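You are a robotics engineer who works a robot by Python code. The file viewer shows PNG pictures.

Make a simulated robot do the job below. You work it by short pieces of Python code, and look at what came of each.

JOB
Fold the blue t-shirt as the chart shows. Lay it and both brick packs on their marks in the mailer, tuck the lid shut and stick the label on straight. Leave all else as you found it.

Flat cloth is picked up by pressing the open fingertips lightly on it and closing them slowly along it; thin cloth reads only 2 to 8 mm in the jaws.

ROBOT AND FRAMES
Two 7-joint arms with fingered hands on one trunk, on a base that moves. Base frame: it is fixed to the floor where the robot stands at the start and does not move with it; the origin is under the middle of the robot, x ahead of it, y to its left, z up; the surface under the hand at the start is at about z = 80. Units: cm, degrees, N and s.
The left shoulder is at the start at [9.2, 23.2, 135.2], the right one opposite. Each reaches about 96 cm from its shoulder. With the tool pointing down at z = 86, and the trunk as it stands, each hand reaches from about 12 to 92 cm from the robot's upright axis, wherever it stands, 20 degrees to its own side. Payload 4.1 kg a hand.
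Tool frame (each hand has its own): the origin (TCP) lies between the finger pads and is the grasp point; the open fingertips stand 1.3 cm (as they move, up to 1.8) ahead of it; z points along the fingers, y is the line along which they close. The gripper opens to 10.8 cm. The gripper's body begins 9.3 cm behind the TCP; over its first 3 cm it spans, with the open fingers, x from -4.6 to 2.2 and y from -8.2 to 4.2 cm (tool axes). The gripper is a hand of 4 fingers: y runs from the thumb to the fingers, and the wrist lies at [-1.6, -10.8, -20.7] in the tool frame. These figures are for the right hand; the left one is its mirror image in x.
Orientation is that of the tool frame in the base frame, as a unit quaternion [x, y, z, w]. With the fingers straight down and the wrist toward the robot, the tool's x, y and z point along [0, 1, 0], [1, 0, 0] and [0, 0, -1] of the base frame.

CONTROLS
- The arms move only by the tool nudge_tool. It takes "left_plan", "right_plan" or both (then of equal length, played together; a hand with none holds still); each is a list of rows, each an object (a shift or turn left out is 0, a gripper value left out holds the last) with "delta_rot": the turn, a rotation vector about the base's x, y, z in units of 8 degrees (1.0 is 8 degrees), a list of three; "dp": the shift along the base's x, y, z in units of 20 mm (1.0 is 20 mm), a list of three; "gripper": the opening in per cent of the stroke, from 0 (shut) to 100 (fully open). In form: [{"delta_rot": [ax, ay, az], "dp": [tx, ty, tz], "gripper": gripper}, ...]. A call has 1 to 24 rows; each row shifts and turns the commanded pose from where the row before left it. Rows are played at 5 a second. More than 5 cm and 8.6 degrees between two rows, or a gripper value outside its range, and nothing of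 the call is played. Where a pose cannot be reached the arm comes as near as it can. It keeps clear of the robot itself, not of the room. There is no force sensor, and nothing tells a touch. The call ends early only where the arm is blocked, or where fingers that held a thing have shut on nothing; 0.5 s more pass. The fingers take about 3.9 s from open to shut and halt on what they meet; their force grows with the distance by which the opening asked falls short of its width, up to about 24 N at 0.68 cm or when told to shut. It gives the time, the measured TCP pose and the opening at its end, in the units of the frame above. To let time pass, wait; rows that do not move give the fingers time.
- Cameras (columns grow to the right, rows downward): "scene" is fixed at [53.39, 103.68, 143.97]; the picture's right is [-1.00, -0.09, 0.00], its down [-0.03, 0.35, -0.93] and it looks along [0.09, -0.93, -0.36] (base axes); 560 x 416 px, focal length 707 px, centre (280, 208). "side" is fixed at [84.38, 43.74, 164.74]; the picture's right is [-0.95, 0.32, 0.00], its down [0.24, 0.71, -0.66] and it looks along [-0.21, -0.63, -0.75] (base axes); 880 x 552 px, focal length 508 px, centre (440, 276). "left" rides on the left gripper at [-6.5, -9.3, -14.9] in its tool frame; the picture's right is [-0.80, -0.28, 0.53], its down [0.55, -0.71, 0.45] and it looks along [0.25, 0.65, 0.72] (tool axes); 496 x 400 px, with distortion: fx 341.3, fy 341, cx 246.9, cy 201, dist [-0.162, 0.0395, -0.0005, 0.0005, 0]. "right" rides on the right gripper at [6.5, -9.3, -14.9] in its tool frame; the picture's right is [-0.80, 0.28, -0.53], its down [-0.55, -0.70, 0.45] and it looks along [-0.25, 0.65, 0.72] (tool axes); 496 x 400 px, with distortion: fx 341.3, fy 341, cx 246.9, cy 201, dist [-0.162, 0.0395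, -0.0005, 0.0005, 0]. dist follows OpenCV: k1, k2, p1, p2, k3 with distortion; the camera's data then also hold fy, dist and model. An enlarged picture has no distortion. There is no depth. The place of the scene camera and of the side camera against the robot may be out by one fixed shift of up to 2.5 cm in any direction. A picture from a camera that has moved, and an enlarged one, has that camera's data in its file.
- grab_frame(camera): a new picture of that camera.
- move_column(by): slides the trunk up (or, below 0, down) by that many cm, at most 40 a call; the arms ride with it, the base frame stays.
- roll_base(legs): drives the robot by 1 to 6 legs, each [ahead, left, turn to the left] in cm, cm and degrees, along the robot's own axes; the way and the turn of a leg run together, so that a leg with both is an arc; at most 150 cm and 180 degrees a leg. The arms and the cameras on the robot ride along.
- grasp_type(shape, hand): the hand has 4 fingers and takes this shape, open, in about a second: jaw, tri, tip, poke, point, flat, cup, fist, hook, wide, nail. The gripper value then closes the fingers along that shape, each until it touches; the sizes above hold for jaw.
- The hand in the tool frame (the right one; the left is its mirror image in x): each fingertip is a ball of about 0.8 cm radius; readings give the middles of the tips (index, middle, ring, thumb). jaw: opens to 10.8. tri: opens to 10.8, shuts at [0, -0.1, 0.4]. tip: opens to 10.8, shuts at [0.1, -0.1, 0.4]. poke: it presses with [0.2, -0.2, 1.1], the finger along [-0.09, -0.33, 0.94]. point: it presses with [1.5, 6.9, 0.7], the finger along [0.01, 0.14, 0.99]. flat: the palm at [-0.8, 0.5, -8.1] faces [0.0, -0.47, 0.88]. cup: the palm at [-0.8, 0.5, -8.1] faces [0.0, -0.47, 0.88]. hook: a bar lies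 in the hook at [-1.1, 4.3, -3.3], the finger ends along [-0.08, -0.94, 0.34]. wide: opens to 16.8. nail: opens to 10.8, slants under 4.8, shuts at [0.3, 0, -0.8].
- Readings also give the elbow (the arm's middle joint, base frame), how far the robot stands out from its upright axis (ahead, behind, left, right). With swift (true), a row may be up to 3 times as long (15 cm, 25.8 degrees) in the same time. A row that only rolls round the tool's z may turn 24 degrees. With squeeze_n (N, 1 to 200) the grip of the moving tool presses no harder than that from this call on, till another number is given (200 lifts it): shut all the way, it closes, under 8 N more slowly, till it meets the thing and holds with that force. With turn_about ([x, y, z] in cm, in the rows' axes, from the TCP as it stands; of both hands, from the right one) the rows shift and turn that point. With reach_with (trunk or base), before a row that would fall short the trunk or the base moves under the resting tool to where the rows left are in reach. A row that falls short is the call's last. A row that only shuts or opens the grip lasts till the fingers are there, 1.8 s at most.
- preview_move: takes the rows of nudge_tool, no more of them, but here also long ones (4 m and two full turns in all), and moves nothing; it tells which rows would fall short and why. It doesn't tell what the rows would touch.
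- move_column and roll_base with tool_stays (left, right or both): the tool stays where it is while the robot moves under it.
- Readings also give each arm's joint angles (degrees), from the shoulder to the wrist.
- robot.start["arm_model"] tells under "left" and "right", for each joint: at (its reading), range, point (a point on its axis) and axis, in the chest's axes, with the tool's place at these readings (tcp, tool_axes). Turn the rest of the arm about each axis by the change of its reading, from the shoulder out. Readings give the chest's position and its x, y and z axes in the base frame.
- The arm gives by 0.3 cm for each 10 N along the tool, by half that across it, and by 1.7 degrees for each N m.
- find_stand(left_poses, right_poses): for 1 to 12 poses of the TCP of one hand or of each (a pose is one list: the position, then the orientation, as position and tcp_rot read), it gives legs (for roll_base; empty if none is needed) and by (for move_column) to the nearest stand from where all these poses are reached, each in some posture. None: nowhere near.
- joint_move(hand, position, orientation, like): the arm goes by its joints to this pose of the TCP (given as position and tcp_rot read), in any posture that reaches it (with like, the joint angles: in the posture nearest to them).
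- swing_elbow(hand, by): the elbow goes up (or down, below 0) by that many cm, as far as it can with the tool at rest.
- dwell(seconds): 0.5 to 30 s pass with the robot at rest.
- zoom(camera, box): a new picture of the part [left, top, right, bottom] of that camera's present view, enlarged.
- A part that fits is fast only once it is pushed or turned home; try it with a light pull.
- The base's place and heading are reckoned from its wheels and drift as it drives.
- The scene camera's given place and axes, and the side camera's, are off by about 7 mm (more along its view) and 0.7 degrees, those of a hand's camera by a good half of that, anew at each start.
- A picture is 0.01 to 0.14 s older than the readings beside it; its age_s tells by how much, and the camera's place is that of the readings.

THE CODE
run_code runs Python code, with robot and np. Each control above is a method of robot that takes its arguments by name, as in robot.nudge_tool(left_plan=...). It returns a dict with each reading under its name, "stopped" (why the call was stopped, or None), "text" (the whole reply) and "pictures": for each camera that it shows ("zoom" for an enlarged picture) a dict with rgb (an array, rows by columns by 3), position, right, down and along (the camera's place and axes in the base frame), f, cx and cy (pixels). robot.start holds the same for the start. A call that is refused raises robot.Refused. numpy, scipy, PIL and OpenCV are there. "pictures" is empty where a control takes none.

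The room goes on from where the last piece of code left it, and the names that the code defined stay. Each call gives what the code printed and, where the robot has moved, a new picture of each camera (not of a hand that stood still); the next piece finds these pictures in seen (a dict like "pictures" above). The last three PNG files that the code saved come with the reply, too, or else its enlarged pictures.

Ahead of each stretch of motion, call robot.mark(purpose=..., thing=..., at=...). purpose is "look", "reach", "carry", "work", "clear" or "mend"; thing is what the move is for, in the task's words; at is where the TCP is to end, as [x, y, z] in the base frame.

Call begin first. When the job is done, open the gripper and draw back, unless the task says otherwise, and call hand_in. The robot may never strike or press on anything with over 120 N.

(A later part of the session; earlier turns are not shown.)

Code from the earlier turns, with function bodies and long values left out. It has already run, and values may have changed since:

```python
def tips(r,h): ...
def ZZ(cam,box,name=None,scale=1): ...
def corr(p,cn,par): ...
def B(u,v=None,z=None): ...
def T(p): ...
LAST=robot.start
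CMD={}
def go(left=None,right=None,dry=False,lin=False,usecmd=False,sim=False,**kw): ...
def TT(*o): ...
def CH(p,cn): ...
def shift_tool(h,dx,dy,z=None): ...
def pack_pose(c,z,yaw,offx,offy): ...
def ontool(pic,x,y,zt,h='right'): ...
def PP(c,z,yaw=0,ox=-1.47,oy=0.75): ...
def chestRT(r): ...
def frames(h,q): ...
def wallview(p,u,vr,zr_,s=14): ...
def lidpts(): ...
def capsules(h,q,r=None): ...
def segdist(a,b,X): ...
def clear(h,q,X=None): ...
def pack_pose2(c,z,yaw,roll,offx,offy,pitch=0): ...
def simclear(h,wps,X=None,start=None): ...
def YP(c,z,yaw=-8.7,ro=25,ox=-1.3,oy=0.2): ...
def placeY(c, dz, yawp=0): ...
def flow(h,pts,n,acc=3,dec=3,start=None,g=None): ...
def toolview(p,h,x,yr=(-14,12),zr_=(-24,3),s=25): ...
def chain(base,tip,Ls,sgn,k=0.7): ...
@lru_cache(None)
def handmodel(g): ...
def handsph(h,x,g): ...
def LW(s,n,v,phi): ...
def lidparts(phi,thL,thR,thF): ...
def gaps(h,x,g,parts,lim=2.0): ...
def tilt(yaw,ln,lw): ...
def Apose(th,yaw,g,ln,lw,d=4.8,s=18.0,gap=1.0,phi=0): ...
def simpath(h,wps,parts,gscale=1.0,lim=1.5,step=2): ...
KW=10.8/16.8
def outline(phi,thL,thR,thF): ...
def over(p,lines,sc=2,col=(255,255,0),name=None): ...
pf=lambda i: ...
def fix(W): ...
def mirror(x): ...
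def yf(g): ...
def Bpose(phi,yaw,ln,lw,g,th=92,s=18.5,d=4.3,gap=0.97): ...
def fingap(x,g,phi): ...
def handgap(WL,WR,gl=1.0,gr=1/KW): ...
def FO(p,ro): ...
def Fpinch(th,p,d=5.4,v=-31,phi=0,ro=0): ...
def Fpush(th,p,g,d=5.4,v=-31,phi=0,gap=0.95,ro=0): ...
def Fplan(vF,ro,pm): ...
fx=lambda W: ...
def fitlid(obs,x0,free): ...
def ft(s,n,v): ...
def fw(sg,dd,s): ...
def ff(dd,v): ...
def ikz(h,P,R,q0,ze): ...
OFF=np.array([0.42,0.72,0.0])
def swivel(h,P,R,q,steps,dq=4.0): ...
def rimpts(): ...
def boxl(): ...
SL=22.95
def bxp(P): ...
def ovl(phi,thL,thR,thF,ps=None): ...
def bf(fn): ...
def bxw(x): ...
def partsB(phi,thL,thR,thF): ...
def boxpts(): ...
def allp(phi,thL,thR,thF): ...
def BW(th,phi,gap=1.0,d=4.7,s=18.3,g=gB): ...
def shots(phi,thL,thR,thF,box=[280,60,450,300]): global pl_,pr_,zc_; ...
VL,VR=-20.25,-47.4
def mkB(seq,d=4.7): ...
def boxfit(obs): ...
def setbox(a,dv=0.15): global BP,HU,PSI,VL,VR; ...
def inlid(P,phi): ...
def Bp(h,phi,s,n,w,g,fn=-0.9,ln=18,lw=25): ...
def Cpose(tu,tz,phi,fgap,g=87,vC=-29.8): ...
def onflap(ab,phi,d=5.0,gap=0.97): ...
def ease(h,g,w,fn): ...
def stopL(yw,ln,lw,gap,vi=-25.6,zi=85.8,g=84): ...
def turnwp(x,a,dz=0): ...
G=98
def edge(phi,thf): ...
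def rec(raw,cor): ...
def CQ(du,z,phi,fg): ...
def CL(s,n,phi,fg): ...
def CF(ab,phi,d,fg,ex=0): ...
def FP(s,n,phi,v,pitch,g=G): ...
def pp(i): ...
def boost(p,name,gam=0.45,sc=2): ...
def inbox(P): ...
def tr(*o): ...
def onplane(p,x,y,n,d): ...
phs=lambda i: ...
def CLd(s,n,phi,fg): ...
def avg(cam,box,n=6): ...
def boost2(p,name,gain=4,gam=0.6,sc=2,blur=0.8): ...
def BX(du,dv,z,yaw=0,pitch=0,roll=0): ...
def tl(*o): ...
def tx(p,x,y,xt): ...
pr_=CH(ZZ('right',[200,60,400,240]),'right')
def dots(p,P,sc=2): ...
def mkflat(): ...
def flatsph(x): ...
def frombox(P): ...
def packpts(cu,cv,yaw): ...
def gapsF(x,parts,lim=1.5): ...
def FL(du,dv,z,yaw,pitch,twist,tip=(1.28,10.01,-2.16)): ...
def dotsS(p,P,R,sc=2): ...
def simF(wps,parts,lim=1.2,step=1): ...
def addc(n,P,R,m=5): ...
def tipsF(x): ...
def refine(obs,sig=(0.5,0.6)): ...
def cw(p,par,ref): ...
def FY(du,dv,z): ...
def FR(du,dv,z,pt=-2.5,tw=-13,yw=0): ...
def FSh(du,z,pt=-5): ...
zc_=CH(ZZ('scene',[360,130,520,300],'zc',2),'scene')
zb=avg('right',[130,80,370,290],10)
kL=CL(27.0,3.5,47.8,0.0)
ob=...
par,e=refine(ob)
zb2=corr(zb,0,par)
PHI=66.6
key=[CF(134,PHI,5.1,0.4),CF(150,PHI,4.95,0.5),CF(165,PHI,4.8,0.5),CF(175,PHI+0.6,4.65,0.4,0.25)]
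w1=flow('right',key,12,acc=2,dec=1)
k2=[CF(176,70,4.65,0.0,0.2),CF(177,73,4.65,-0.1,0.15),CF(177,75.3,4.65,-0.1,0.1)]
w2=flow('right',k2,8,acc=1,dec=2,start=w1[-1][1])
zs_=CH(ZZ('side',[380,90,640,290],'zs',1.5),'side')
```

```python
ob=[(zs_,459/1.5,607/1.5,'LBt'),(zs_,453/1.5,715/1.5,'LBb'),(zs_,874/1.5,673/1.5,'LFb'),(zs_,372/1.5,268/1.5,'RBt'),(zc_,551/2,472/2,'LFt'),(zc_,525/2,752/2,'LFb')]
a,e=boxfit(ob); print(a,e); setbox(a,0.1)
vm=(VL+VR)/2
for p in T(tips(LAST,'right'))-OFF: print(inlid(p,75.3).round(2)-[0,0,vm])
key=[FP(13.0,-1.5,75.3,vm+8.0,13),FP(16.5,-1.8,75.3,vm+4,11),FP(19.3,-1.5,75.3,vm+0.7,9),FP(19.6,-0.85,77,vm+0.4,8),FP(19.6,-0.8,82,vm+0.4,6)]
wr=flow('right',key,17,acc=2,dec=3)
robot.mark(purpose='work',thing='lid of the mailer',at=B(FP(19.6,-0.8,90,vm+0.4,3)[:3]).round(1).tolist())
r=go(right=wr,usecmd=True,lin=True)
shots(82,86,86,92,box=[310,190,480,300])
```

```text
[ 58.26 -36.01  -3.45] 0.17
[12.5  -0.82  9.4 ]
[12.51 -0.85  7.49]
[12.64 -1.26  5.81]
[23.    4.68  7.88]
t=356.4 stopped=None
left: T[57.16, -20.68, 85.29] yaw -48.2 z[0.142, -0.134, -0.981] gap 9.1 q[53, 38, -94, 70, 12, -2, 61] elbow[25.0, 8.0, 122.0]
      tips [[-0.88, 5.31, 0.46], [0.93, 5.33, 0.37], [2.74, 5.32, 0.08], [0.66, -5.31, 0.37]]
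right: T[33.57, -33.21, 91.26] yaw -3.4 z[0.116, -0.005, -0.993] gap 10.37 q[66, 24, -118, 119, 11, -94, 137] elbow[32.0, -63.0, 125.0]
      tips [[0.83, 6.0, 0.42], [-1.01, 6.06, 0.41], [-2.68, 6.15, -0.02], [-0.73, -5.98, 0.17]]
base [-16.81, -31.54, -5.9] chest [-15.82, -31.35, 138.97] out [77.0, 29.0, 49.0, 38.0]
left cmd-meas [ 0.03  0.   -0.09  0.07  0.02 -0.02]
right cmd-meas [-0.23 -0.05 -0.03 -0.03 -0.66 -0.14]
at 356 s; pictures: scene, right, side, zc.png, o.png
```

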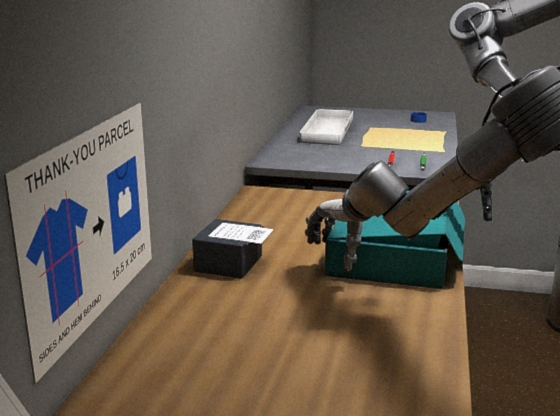

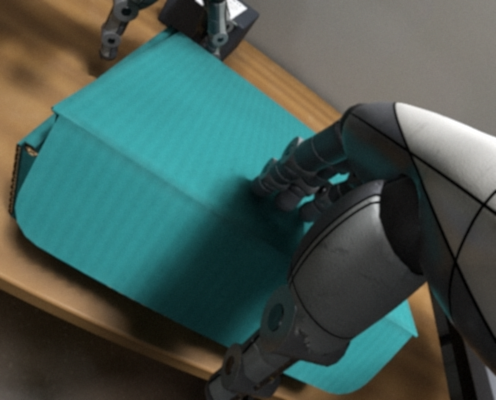

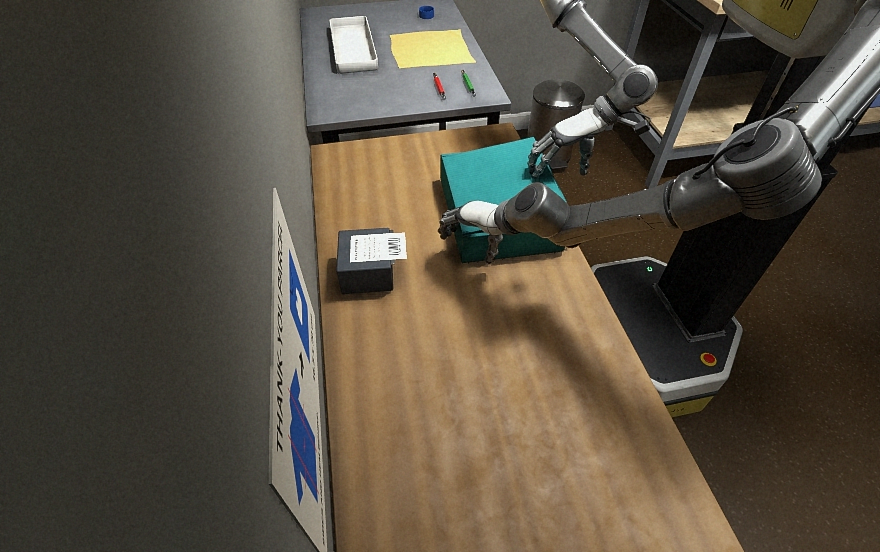

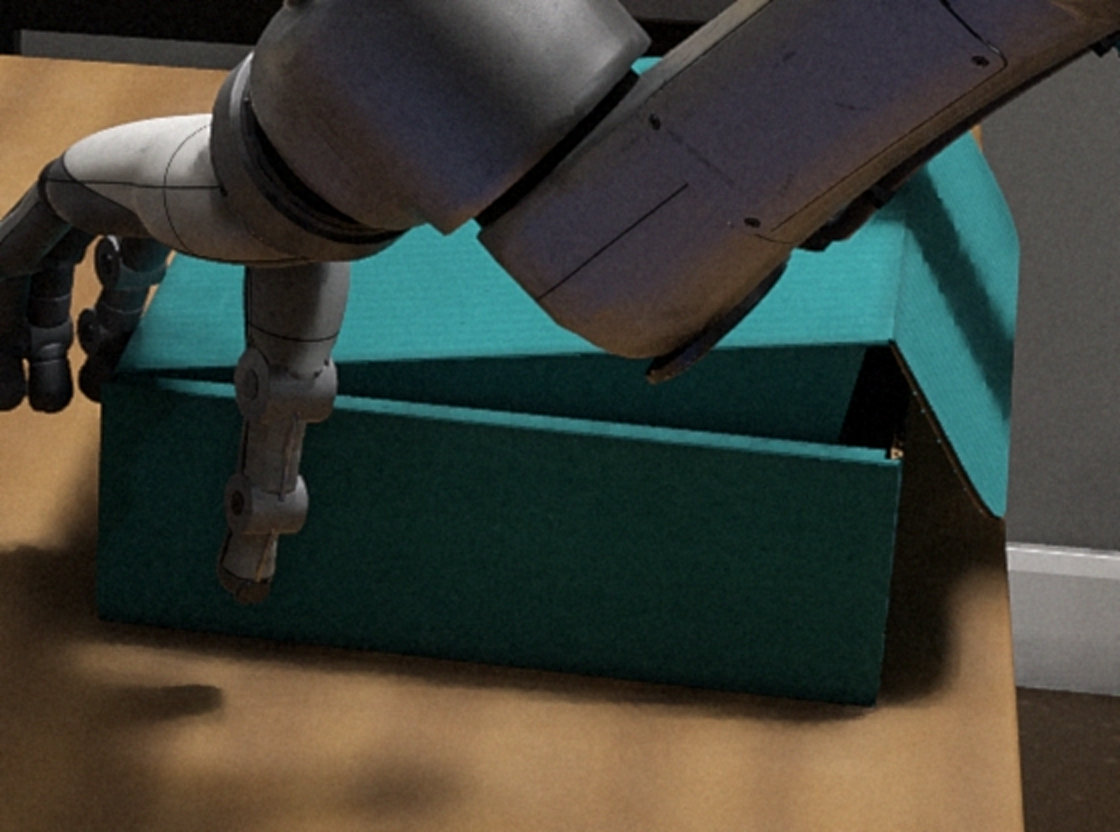

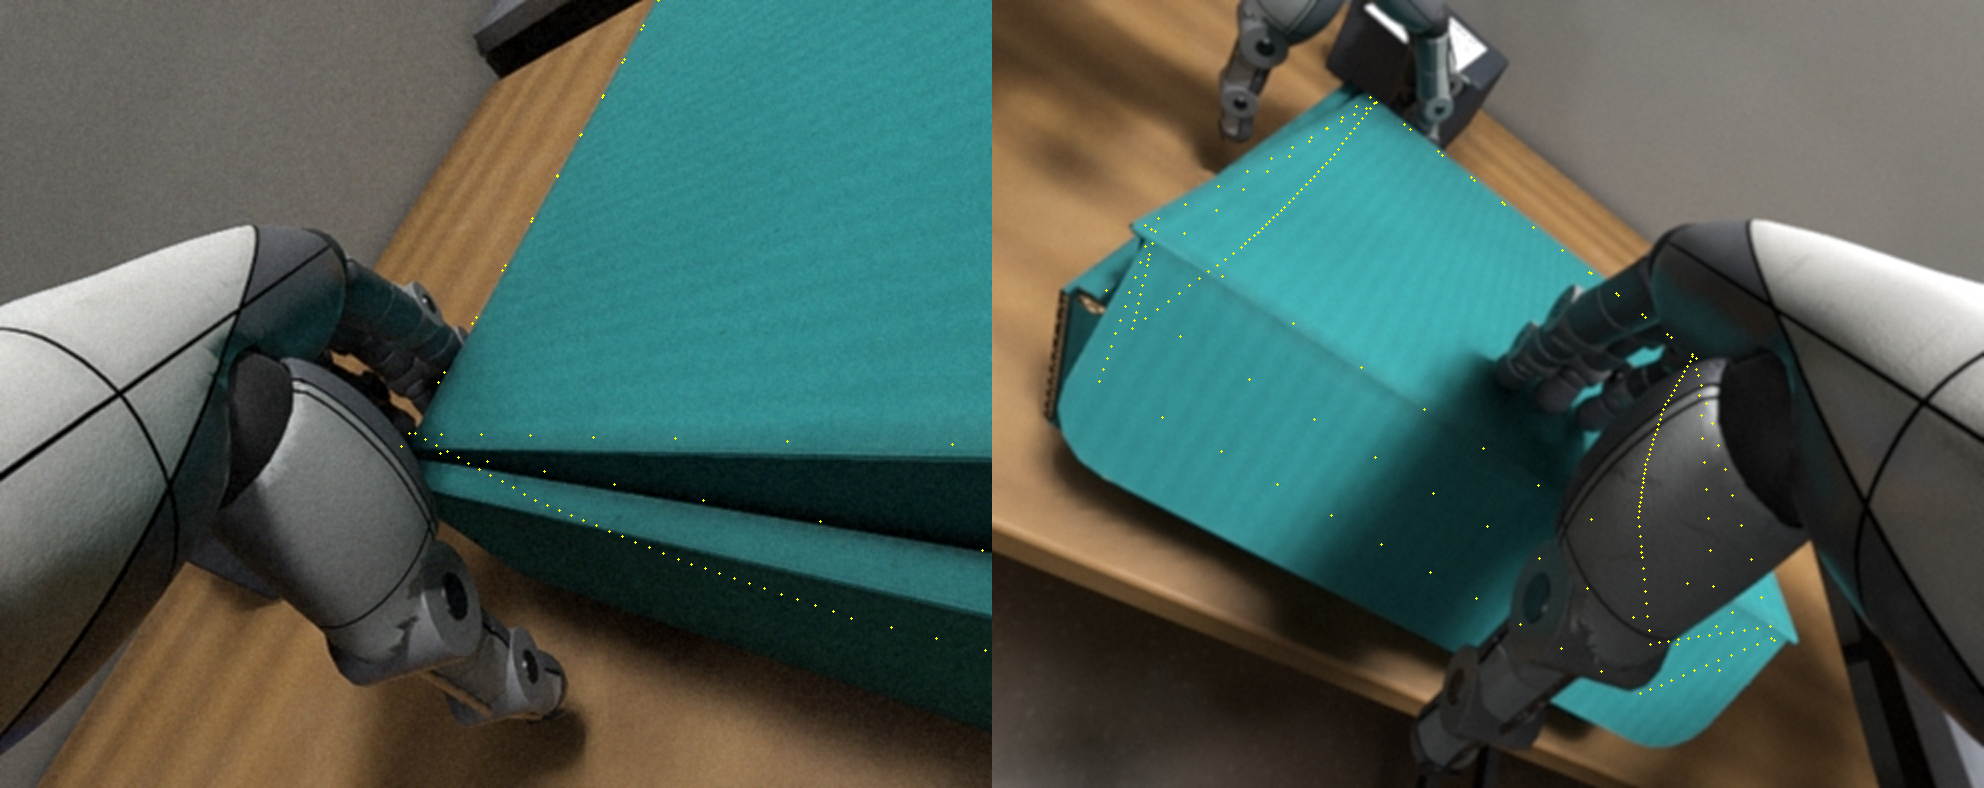

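```python
zs_=CH(ZZ('side',[380,90,640,290],'zs',1.5),'side')
ob=[(zc_,103/2,380/2,'LBt'),(zc_,98/2,619/2,'LBb'),(zc_,901/2,464/2,'LFt'),(zc_,875/2,707/2,'LFb'),(pr_,68/2,289/2,'LFt')]
a,e=boxfit(ob); print(a,e)
setbox(a,0.1)
o=[(zc_,892/2,341/2,bf(ft(SL+0.35,0,VL+0.15))),(zc_,1000/2,517/2,bf(ff(7.3,VL-2.5))),(pr_,139/2,226/2,bf(ft(SL+0.35,0,VL+0.15))),(pr_,118/2,480/2,bf(ff(7.3,VL-3.0)))]
print(fitlid(o,dict(phi=82,thF=66,du=0,dv=0,thL=86,thR=86),['phi','thF']))
print(inbox(T(tips(LAST,'left'))-OFF).round(1),gaps('left',CMD['left'],84,allp(70,86,86,75),2.5))
```

```text
[ 57.85 -35.97  -3.39] 0.15
({'phi': 81.52, 'thF': 66.85, 'du': 0.0, 'dv': 0.0, 'thL': 86.0, 'thR': 86.0}, array([0.11, 0.05, 0.08, 0.06, 0.25, 0.02, 0.07, 0.13]))
[[ 1.2 10.  85.9]
 [ 2.5 11.3 86. ]
 [ 3.7 12.6 86.3]
 [-5.1 18.5 83.9]] {'index-panel': 0.2, 'index-box': 0.2, 'middle-box': 1.5, 'middle-panel': 1.8}
at 356 s; pictures: zs.png
```

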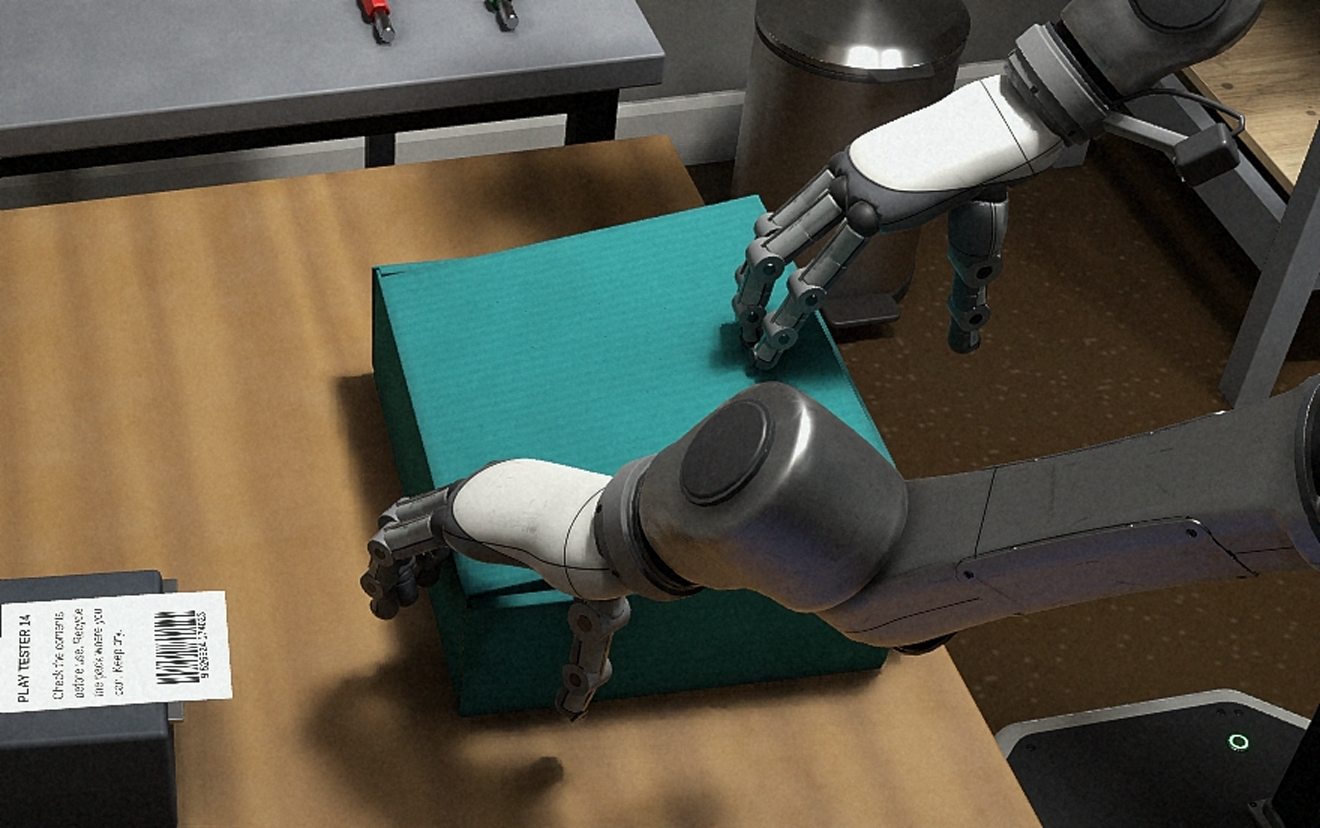

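```python
vm=(VL+VR)/2; VC=float(vm+7.8)
def CLv(s,n,phi,fg,dv):
    p=LW(s,n,0,phi); return Cpose(p[0],p[2],phi,fg,g=G,vC=vm+dv)
key=[FP(19.4,-1.7,81.5,vm+1.2,10),CLv(28.6,5.6,81.5,1.1,5.0),CLv(27.3,7.9,81.5,1.2,7.5),CLv(26.1,8.0,81.5,1.3,7.8),CL(25.7,7.9,78,1.4),CL(25.7,7.9,69,1.4)]
wr=flow('right',key,22,acc=2,dec=2)
simpath('right',wr,allp(81.5,86,86,67),gscale=1/KW,step=2,lim=1.2)
print(handgap([(1,CMD['left'],84)]*24,[(a,b,G*KW) for a,b,c in wr]))
robot.mark(purpose='mend',thing='front flap of the mailer lid, slipped out',at=B(wr[-1][1][:3]).round(1).tolist())
r=go(right=wr,usecmd=True,lin=True)
shots(67,86,86,70,box=[370,170,490,300])
zs_=CH(ZZ('side',[380,90,640,290],'zs',1.5),'side')
```

```text
1 [33.4, -32.7, 91.8, -3.4, 8.9, 0.0] 63 [66, 23, -119, 119, 10, -96, 138] 0.0 {'middle-panel': 0.6, 'index-panel': 0.6, 'ring-panel': 1.0}
   3 [33.5, -31.5, 91.7, -3.4, 14.7, 0.0] 63 [65, 20, -120, 116, 6, -101, 139] 0.0 {'middle-panel': 1.1, 'index-panel': 1.1}
   5 [33.9, -30.2, 91.2, -3.4, 20.5, 0.0] 63 [64, 16, -122, 112, 3, -105, 141] 0.0 {'middle-panel': 1.2, 'index-panel': 1.2}
   7 [34.3, -29.0, 90.5, -3.4, 26.2, 0.0] 63 [62, 12, -125, 107, 0, -108, 142] 0.0 {'middle-panel': 1.1, 'index-panel': 1.1}
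   9 [34.5, -27.9, 90.0, -3.4, 32.0, 0.0] 63 [61, 9, -127, 102, -2, -111, 143] 0.0 {'middle-panel': 1.1, 'index-panel': 1.1}
   11 [34.4, -27.0, 89.6, -3.4, 37.8, 0.0] 63 [54, 8, -123, 95, -13, -113, 137] 0.0 {'middle-panel': 1.2, 'index-panel': 1.2}
   13 [34.4, -26.2, 89.2, -3.4, 43.6, 0.0] 63 [48, 7, -121, 88, -23, -113, 132] 0.0 {'thumb-flap': 1.1}
   15 [34.4, -25.4, 88.8, -3.4, 49.4, 0.0] 63 [44, 5, -120, 80, -29, -113, 131] 0.0 {'thumb-flap': 1.0, 'middle-panel': 1.2}
   17 [35.9, -25.3, 90.3, -3.4, 47.0, 0.0] 63 [46, 6, -118, 84, -27, -112, 129] 0.0 {'thumb-flap': -0.4}
   19 [36.4, -25.3, 92.6, -3.4, 41.2, 0.0] 63 [49, 9, -114, 92, -24, -111, 125] 0.0 {'thumb-flap': 1.0}
   21 [36.5, -25.3, 93.7, -3.4, 38.3, 0.0] 63 [50, 10, -112, 96, -22, -110, 123] 0.0 {}
[14.6, 14.2, 13.7, 13.1, 12.6, 12.0, 11.4, 10.9, 10.5, 10.1, 9.8, 9.5, 9.3, 9.1, 8.9, 8.7, 7.9, 7.3, 6.9, 6.6, 6.5, 6.4]
t=361.3 stopped=None
left: T[57.16, -20.66, 85.28] yaw -48.2 z[0.142, -0.134, -0.981] gap 9.07 q[53, 38, -94, 70, 12, -2, 61] elbow[25.0, 8.0, 122.0]
      tips [[-0.88, 5.31, 0.46], [0.93, 5.33, 0.37], [2.74, 5.32, 0.08], [0.66, -5.31, 0.37]]
right: T[36.71, -25.26, 93.63] yaw -3.4 z[0.624, -0.033, -0.78] gap 10.31 q[45, 11, -107, 94, -28, -108, 118] elbow[23.0, -57.0, 111.0]
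      tips [[0.83, 6.0, 0.42], [-0.96, 6.05, 0.43], [-2.68, 6.15, -0.02], [-0.69, -6.04, 0.2]]
base [-16.81, -31.54, -5.9] chest [-15.85, -31.31, 138.98] out [77.0, 29.0, 49.0, 32.0]
left cmd-meas [ 0.03 -0.02 -0.08  0.07  0.02 -0.02]
right cmd-meas [-0.2  -0.05  0.06 -0.17 -0.39 -0.17]
at 361 s; pictures: scene, right, side, zc.png, o.png, zs.png
```

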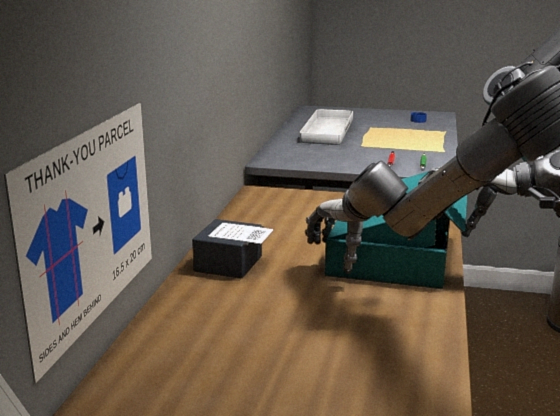

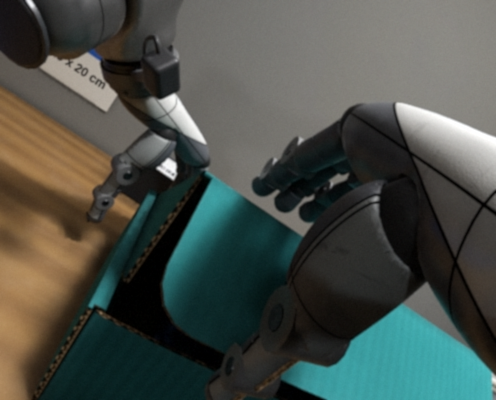

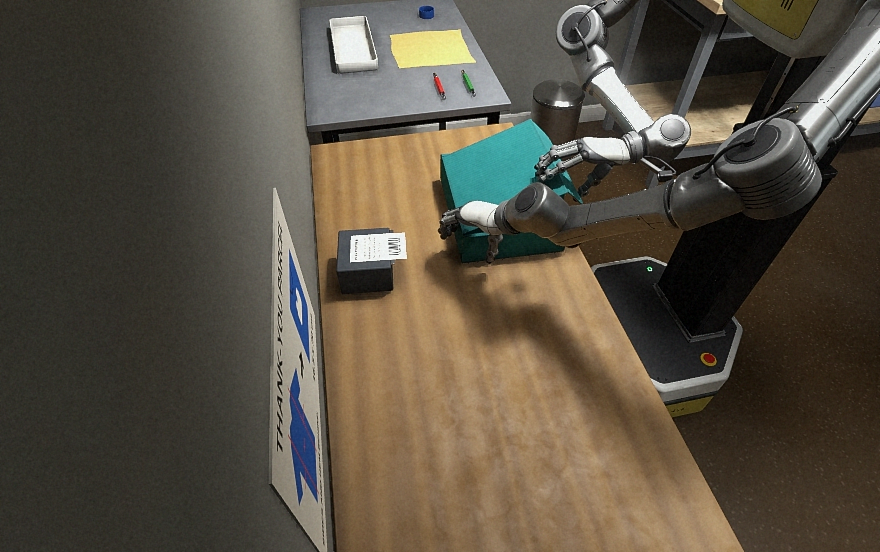

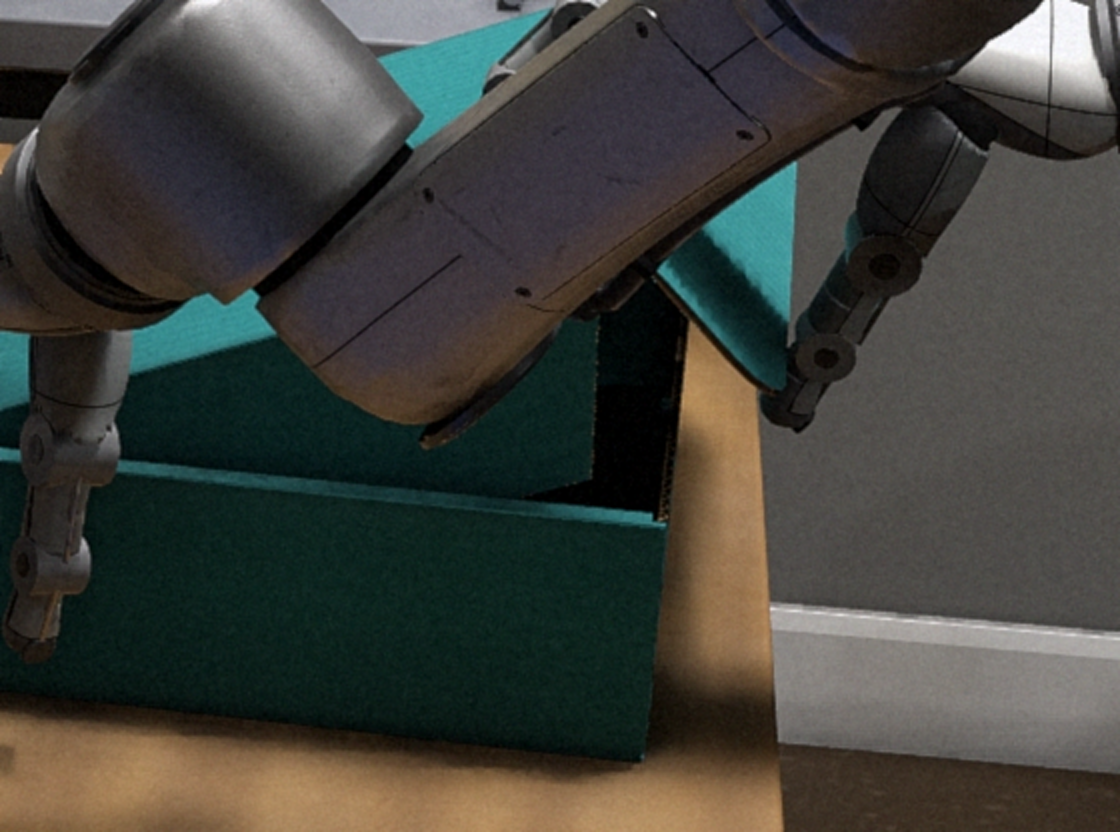

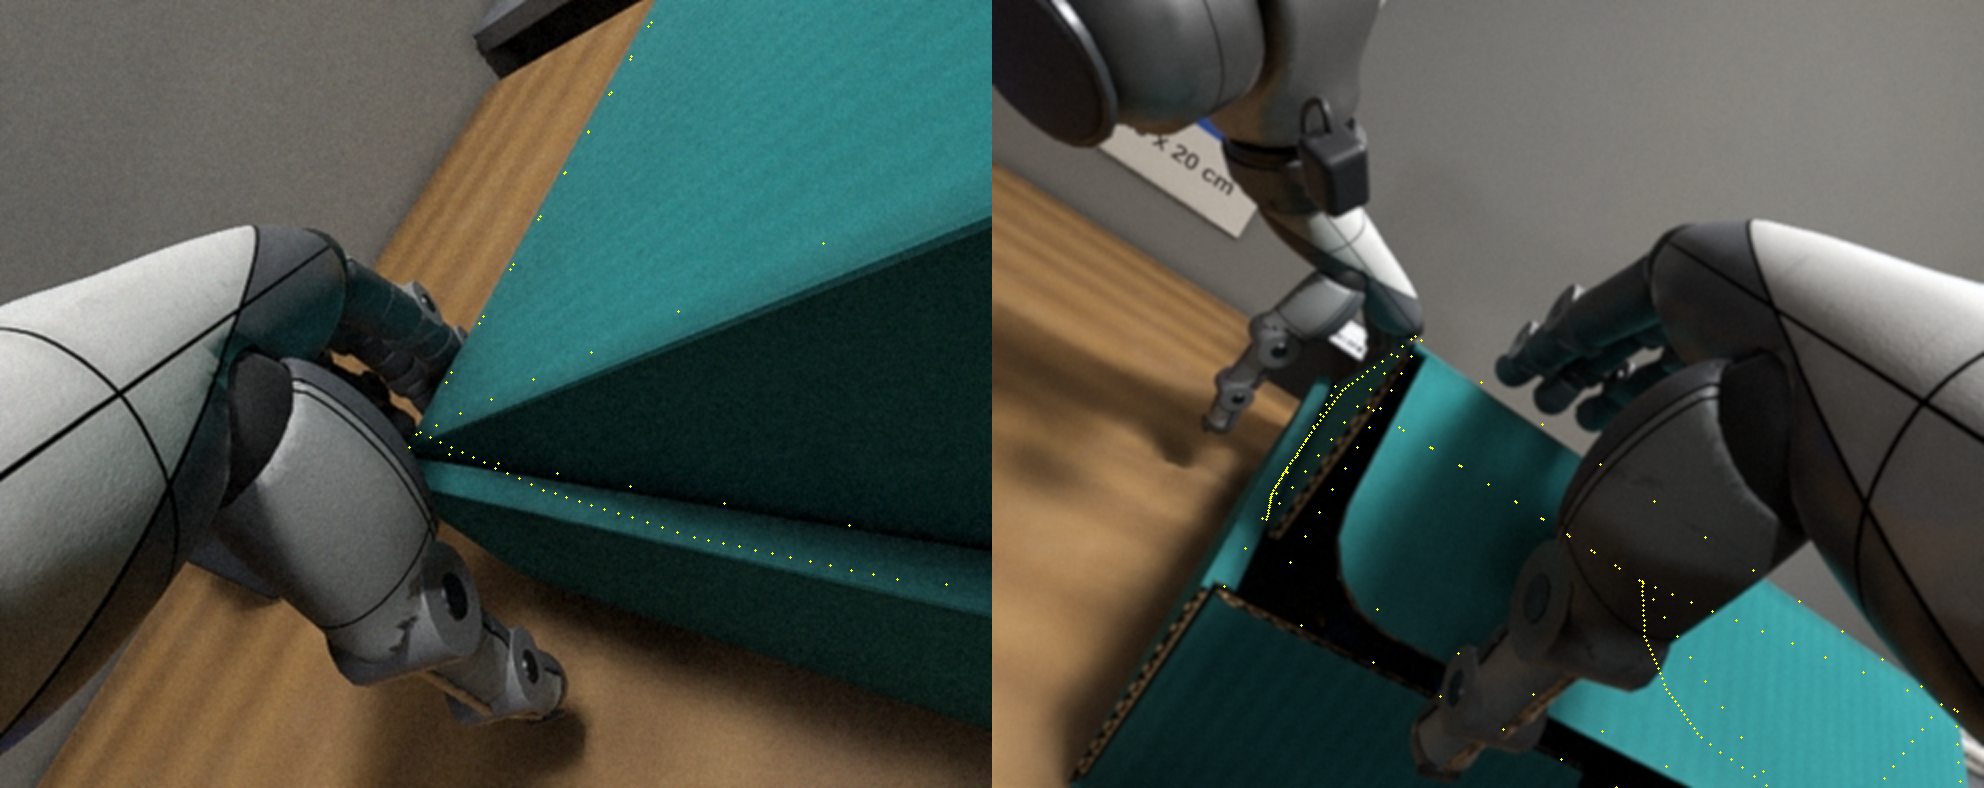

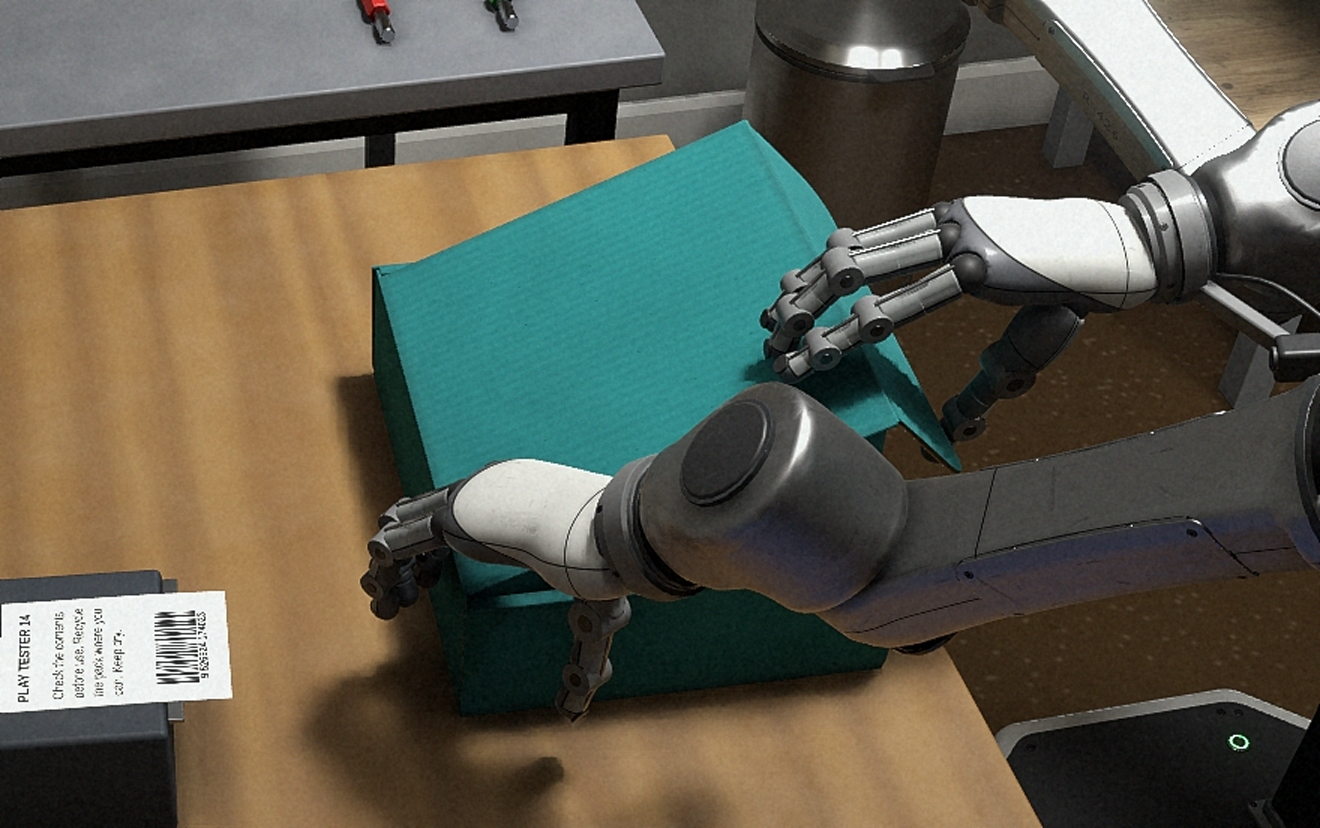

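```python
ob=[(zs_,465/1.5,607/1.5,'LBt'),(zs_,460/1.5,715/1.5,'LBb'),(zs_,881/1.5,668/1.5,'LFb'),(zs_,372/1.5,268/1.5,'RBt'),(zc_,665/2,525/2,'LFt'),(zc_,641/2,761/2,'LFb')]
a,e=boxfit(ob); print(a,e); setbox(a,0.1)
o=[(zs_,745/1.5,120/1.5,bf(ft(SL+0.35,0,VR-0.15))),(zs_,900/1.5,423/1.5,bf(ft(SL+0.35,0,VL+0.15))),(zc_,780/2,391/2,bf(ff(7.3,VL-2.5))),(zs_,960/1.5,470/1.5,bf(ff(7.0,VL-1.2)))]
print(fitlid(o,dict(phi=68,thF=68,du=0,dv=0,thL=86,thR=86),['phi','thF']))
PHI=66.9
key=[CL(25.9,7.8,67.6,1.2),CL(26.9,7.2,PHI,0.8),CL(27.2,6.2,PHI,0.6),CL(26.7,5.1,PHI,0.55),CL(26.1,4.3,PHI,0.6)]
wr=flow('right',key,12,acc=2,dec=2)
r=go(right=wr,usecmd=True,lin=True)
shots(PHI,86,86,68,box=[370,170,490,300])
zs_=CH(ZZ('side',[380,90,640,290],'zs',1.5),'side')
```

```text
[ 58.06 -35.98  -2.65] 0.15
({'phi': 68.4, 'thF': 66.53, 'du': 0.0, 'dv': 0.0, 'thL': 86.0, 'thR': 86.0}, array([0.22, 0.01, 0.03, 0.1 , 0.04, 0.09, 0.02, 0.11]))
t=364.2 stopped=None
left: T[57.16, -20.67, 85.28] yaw -48.2 z[0.142, -0.134, -0.981] gap 9.07 q[53, 38, -94, 70, 12, -2, 61] elbow[25.0, 8.0, 122.0]
      tips [[-0.88, 5.31, 0.46], [0.93, 5.33, 0.37], [2.74, 5.32, 0.08], [0.66, -5.31, 0.37]]
right: T[39.35, -25.64, 95.18] yaw -2.6 z[0.124, -0.001, -0.992] gap 10.18 q[46, 16, -85, 106, 1, -97, 101] elbow[24.0, -61.0, 113.0]
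      tips [[0.83, 6.0, 0.42], [-0.96, 6.05, 0.43], [-2.68, 6.15, -0.02], [-0.69, -6.04, 0.2]]
base [-16.81, -31.54, -5.9] chest [-15.81, -31.32, 138.96] out [77.0, 29.0, 49.0, 34.0]
left cmd-meas [ 0.03 -0.01 -0.08  0.07  0.02 -0.02]
right cmd-meas [-0.23 -0.07 -0.   -0.05 -0.46 -0.29]
at 364 s; pictures: scene, right, side, zc.png, o.png, zs.png
```

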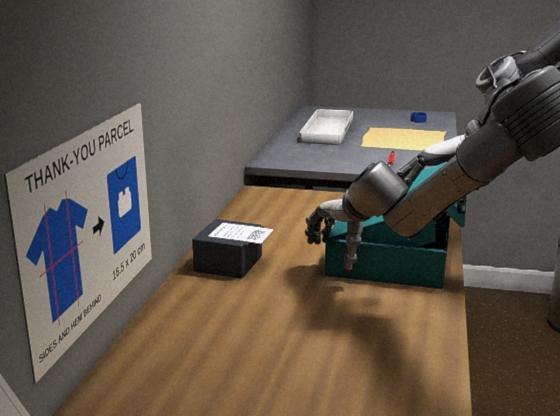

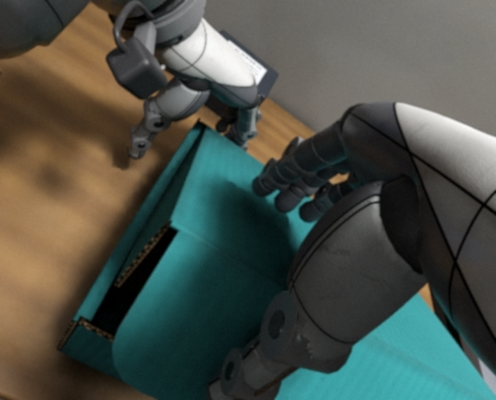

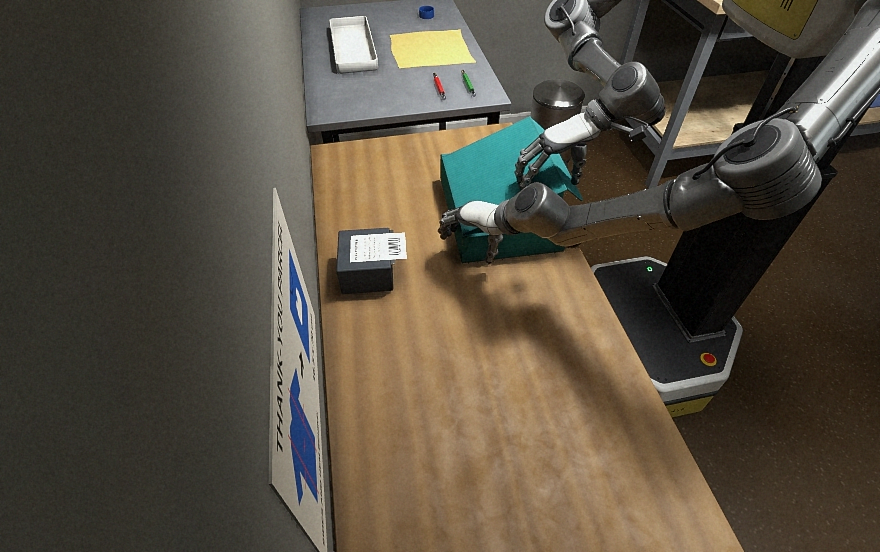

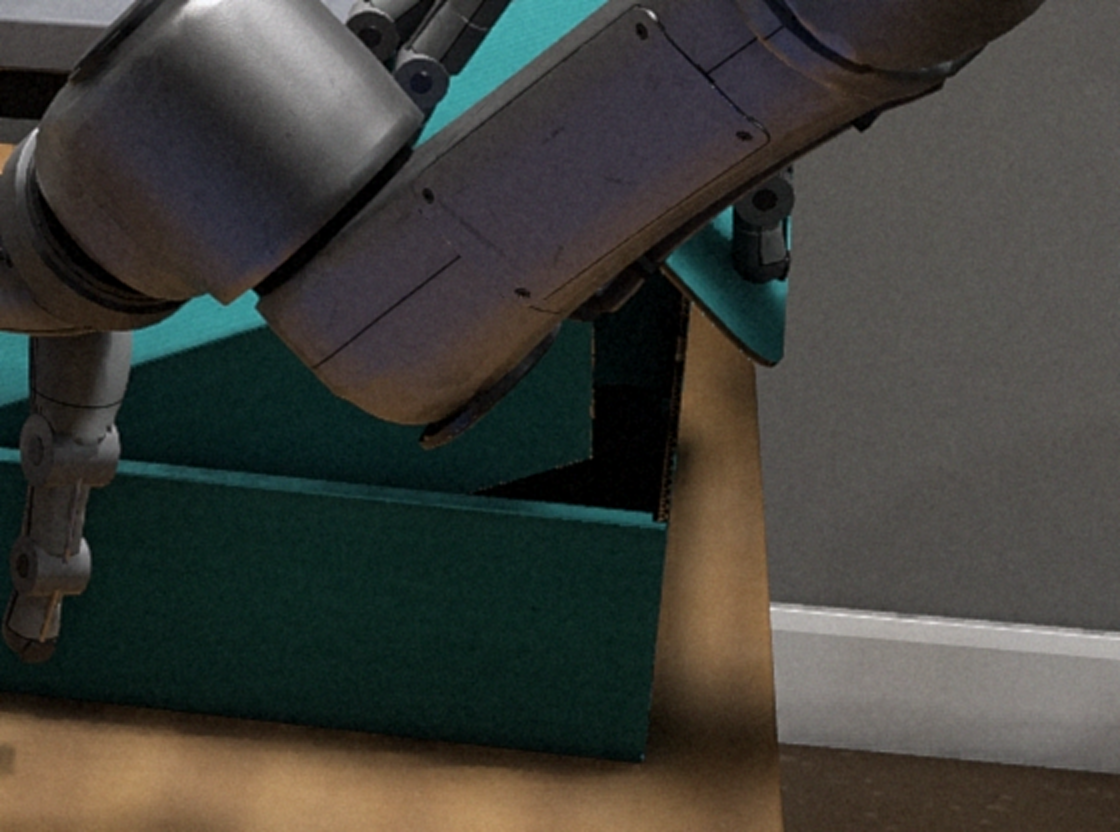

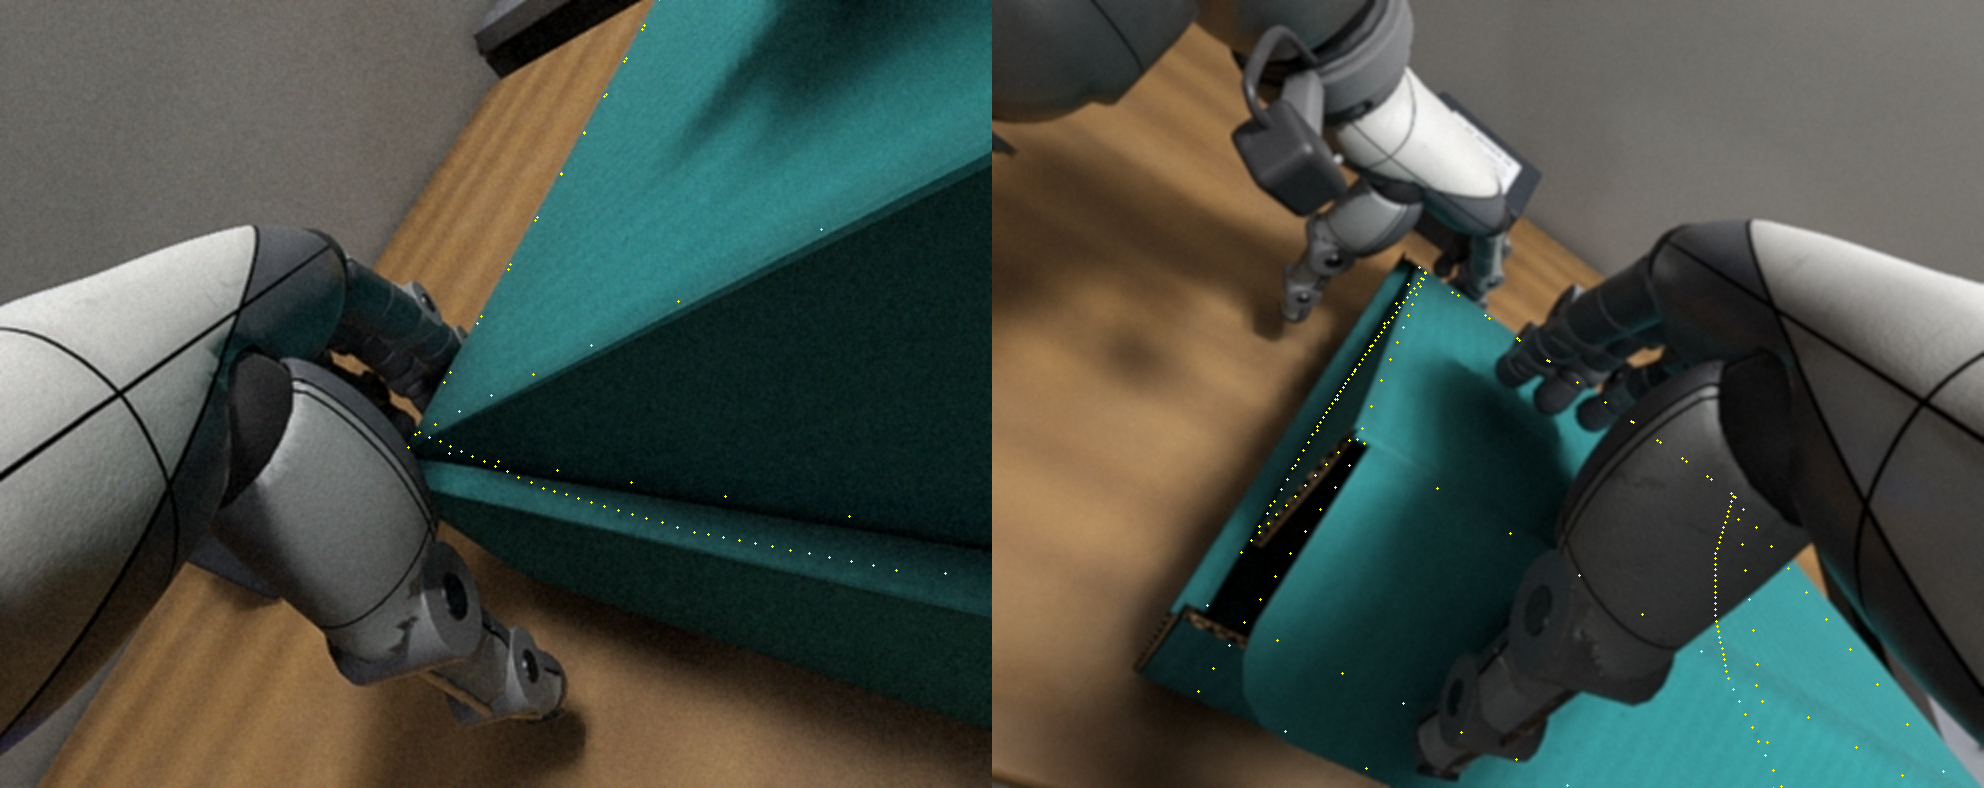

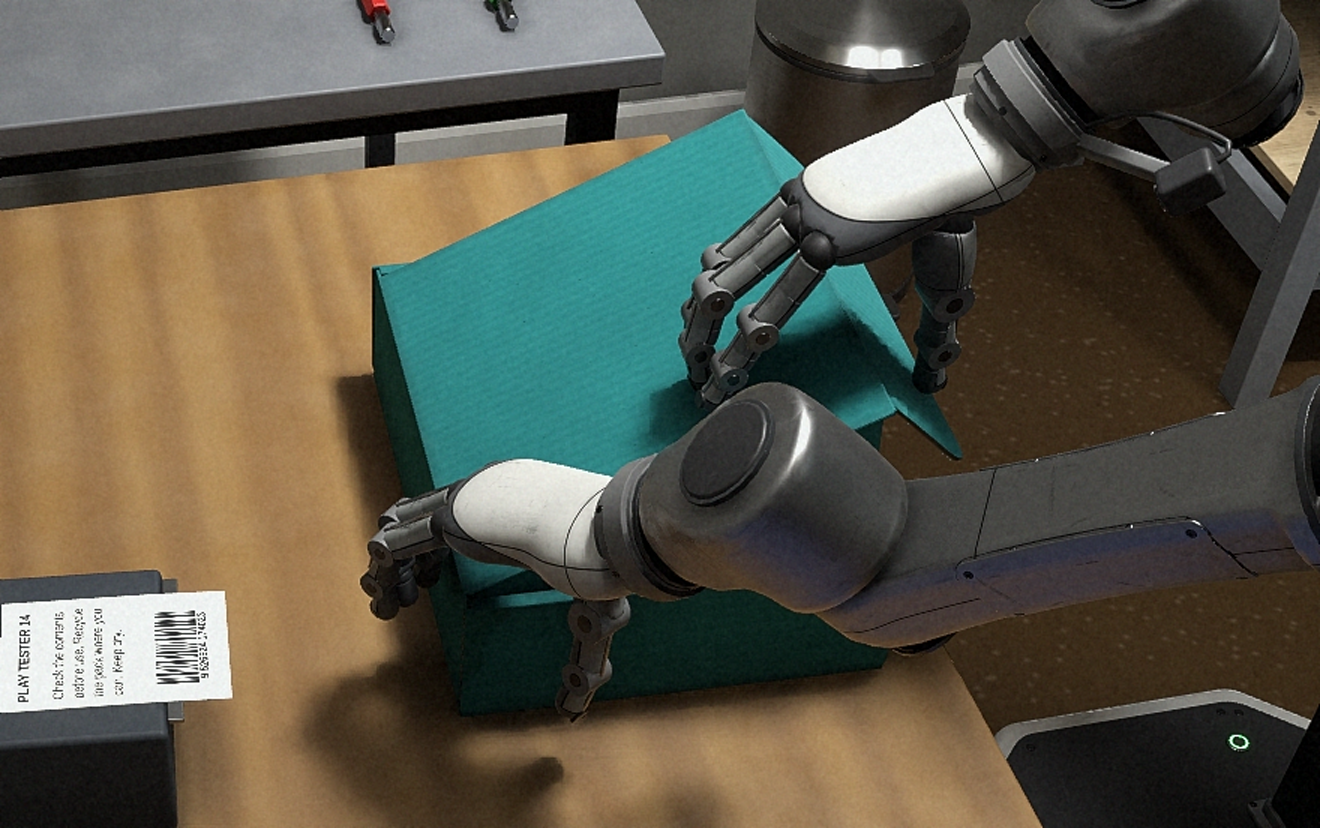

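```python
PHI=66.4
key=[CF(139,PHI,5.05,0.55),CF(152,PHI,4.95,0.5),CF(165,PHI,4.8,0.5),CF(175,PHI+0.7,4.65,0.4,0.25)]
w1=flow('right',key,11,acc=2,dec=1)
k2=[CF(176,70,4.65,0.0,0.2),CF(177,73,4.65,-0.1,0.15),CF(177,75.3,4.65,-0.1,0.1)]
w2=flow('right',k2,8,acc=1,dec=2,start=w1[-1][1])
robot.mark(purpose='work',thing='front flap of the mailer lid',at=B(w2[-1][1][:3]).round(1).tolist())
r=go(right=w1+w2,usecmd=True,lin=True)
shots(75.3,86,86,100,box=[400,190,490,300])
zs_=CH(ZZ('side',[380,90,640,290],'zs',1.5),'side')
```

```text
t=368.5 stopped=None
left: T[57.19, -20.68, 85.31] yaw -48.1 z[0.14, -0.133, -0.981] gap 9.18 q[53, 38, -94, 70, 12, -2, 61] elbow[25.0, 8.0, 122.0]
      tips [[-0.93, 5.27, 0.49], [0.93, 5.33, 0.37], [2.74, 5.32, 0.08], [0.66, -5.31, 0.37]]
right: T[41.43, -25.73, 90.93] yaw -3.0 z[0.245, -0.008, -0.97] gap 10.21 q[44, 15, -90, 97, -8, -91, 105] elbow[23.0, -60.0, 112.0]
      tips [[0.92, 6.07, 0.37], [-1.0, 6.13, 0.31], [-2.68, 6.15, -0.02], [-0.74, -5.93, 0.21]]
base [-16.81, -31.55, -5.9] chest [-15.84, -31.34, 139.06] out [77.0, 29.0, 49.0, 34.0]
left cmd-meas [-0.    0.   -0.11 -0.03  0.17  0.07]
right cmd-meas [-0.22 -0.07 -0.08  0.31 -0.44 -0.29]
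at 368 s; pictures: scene, right, side, zc.png, o.png, zs.png
```

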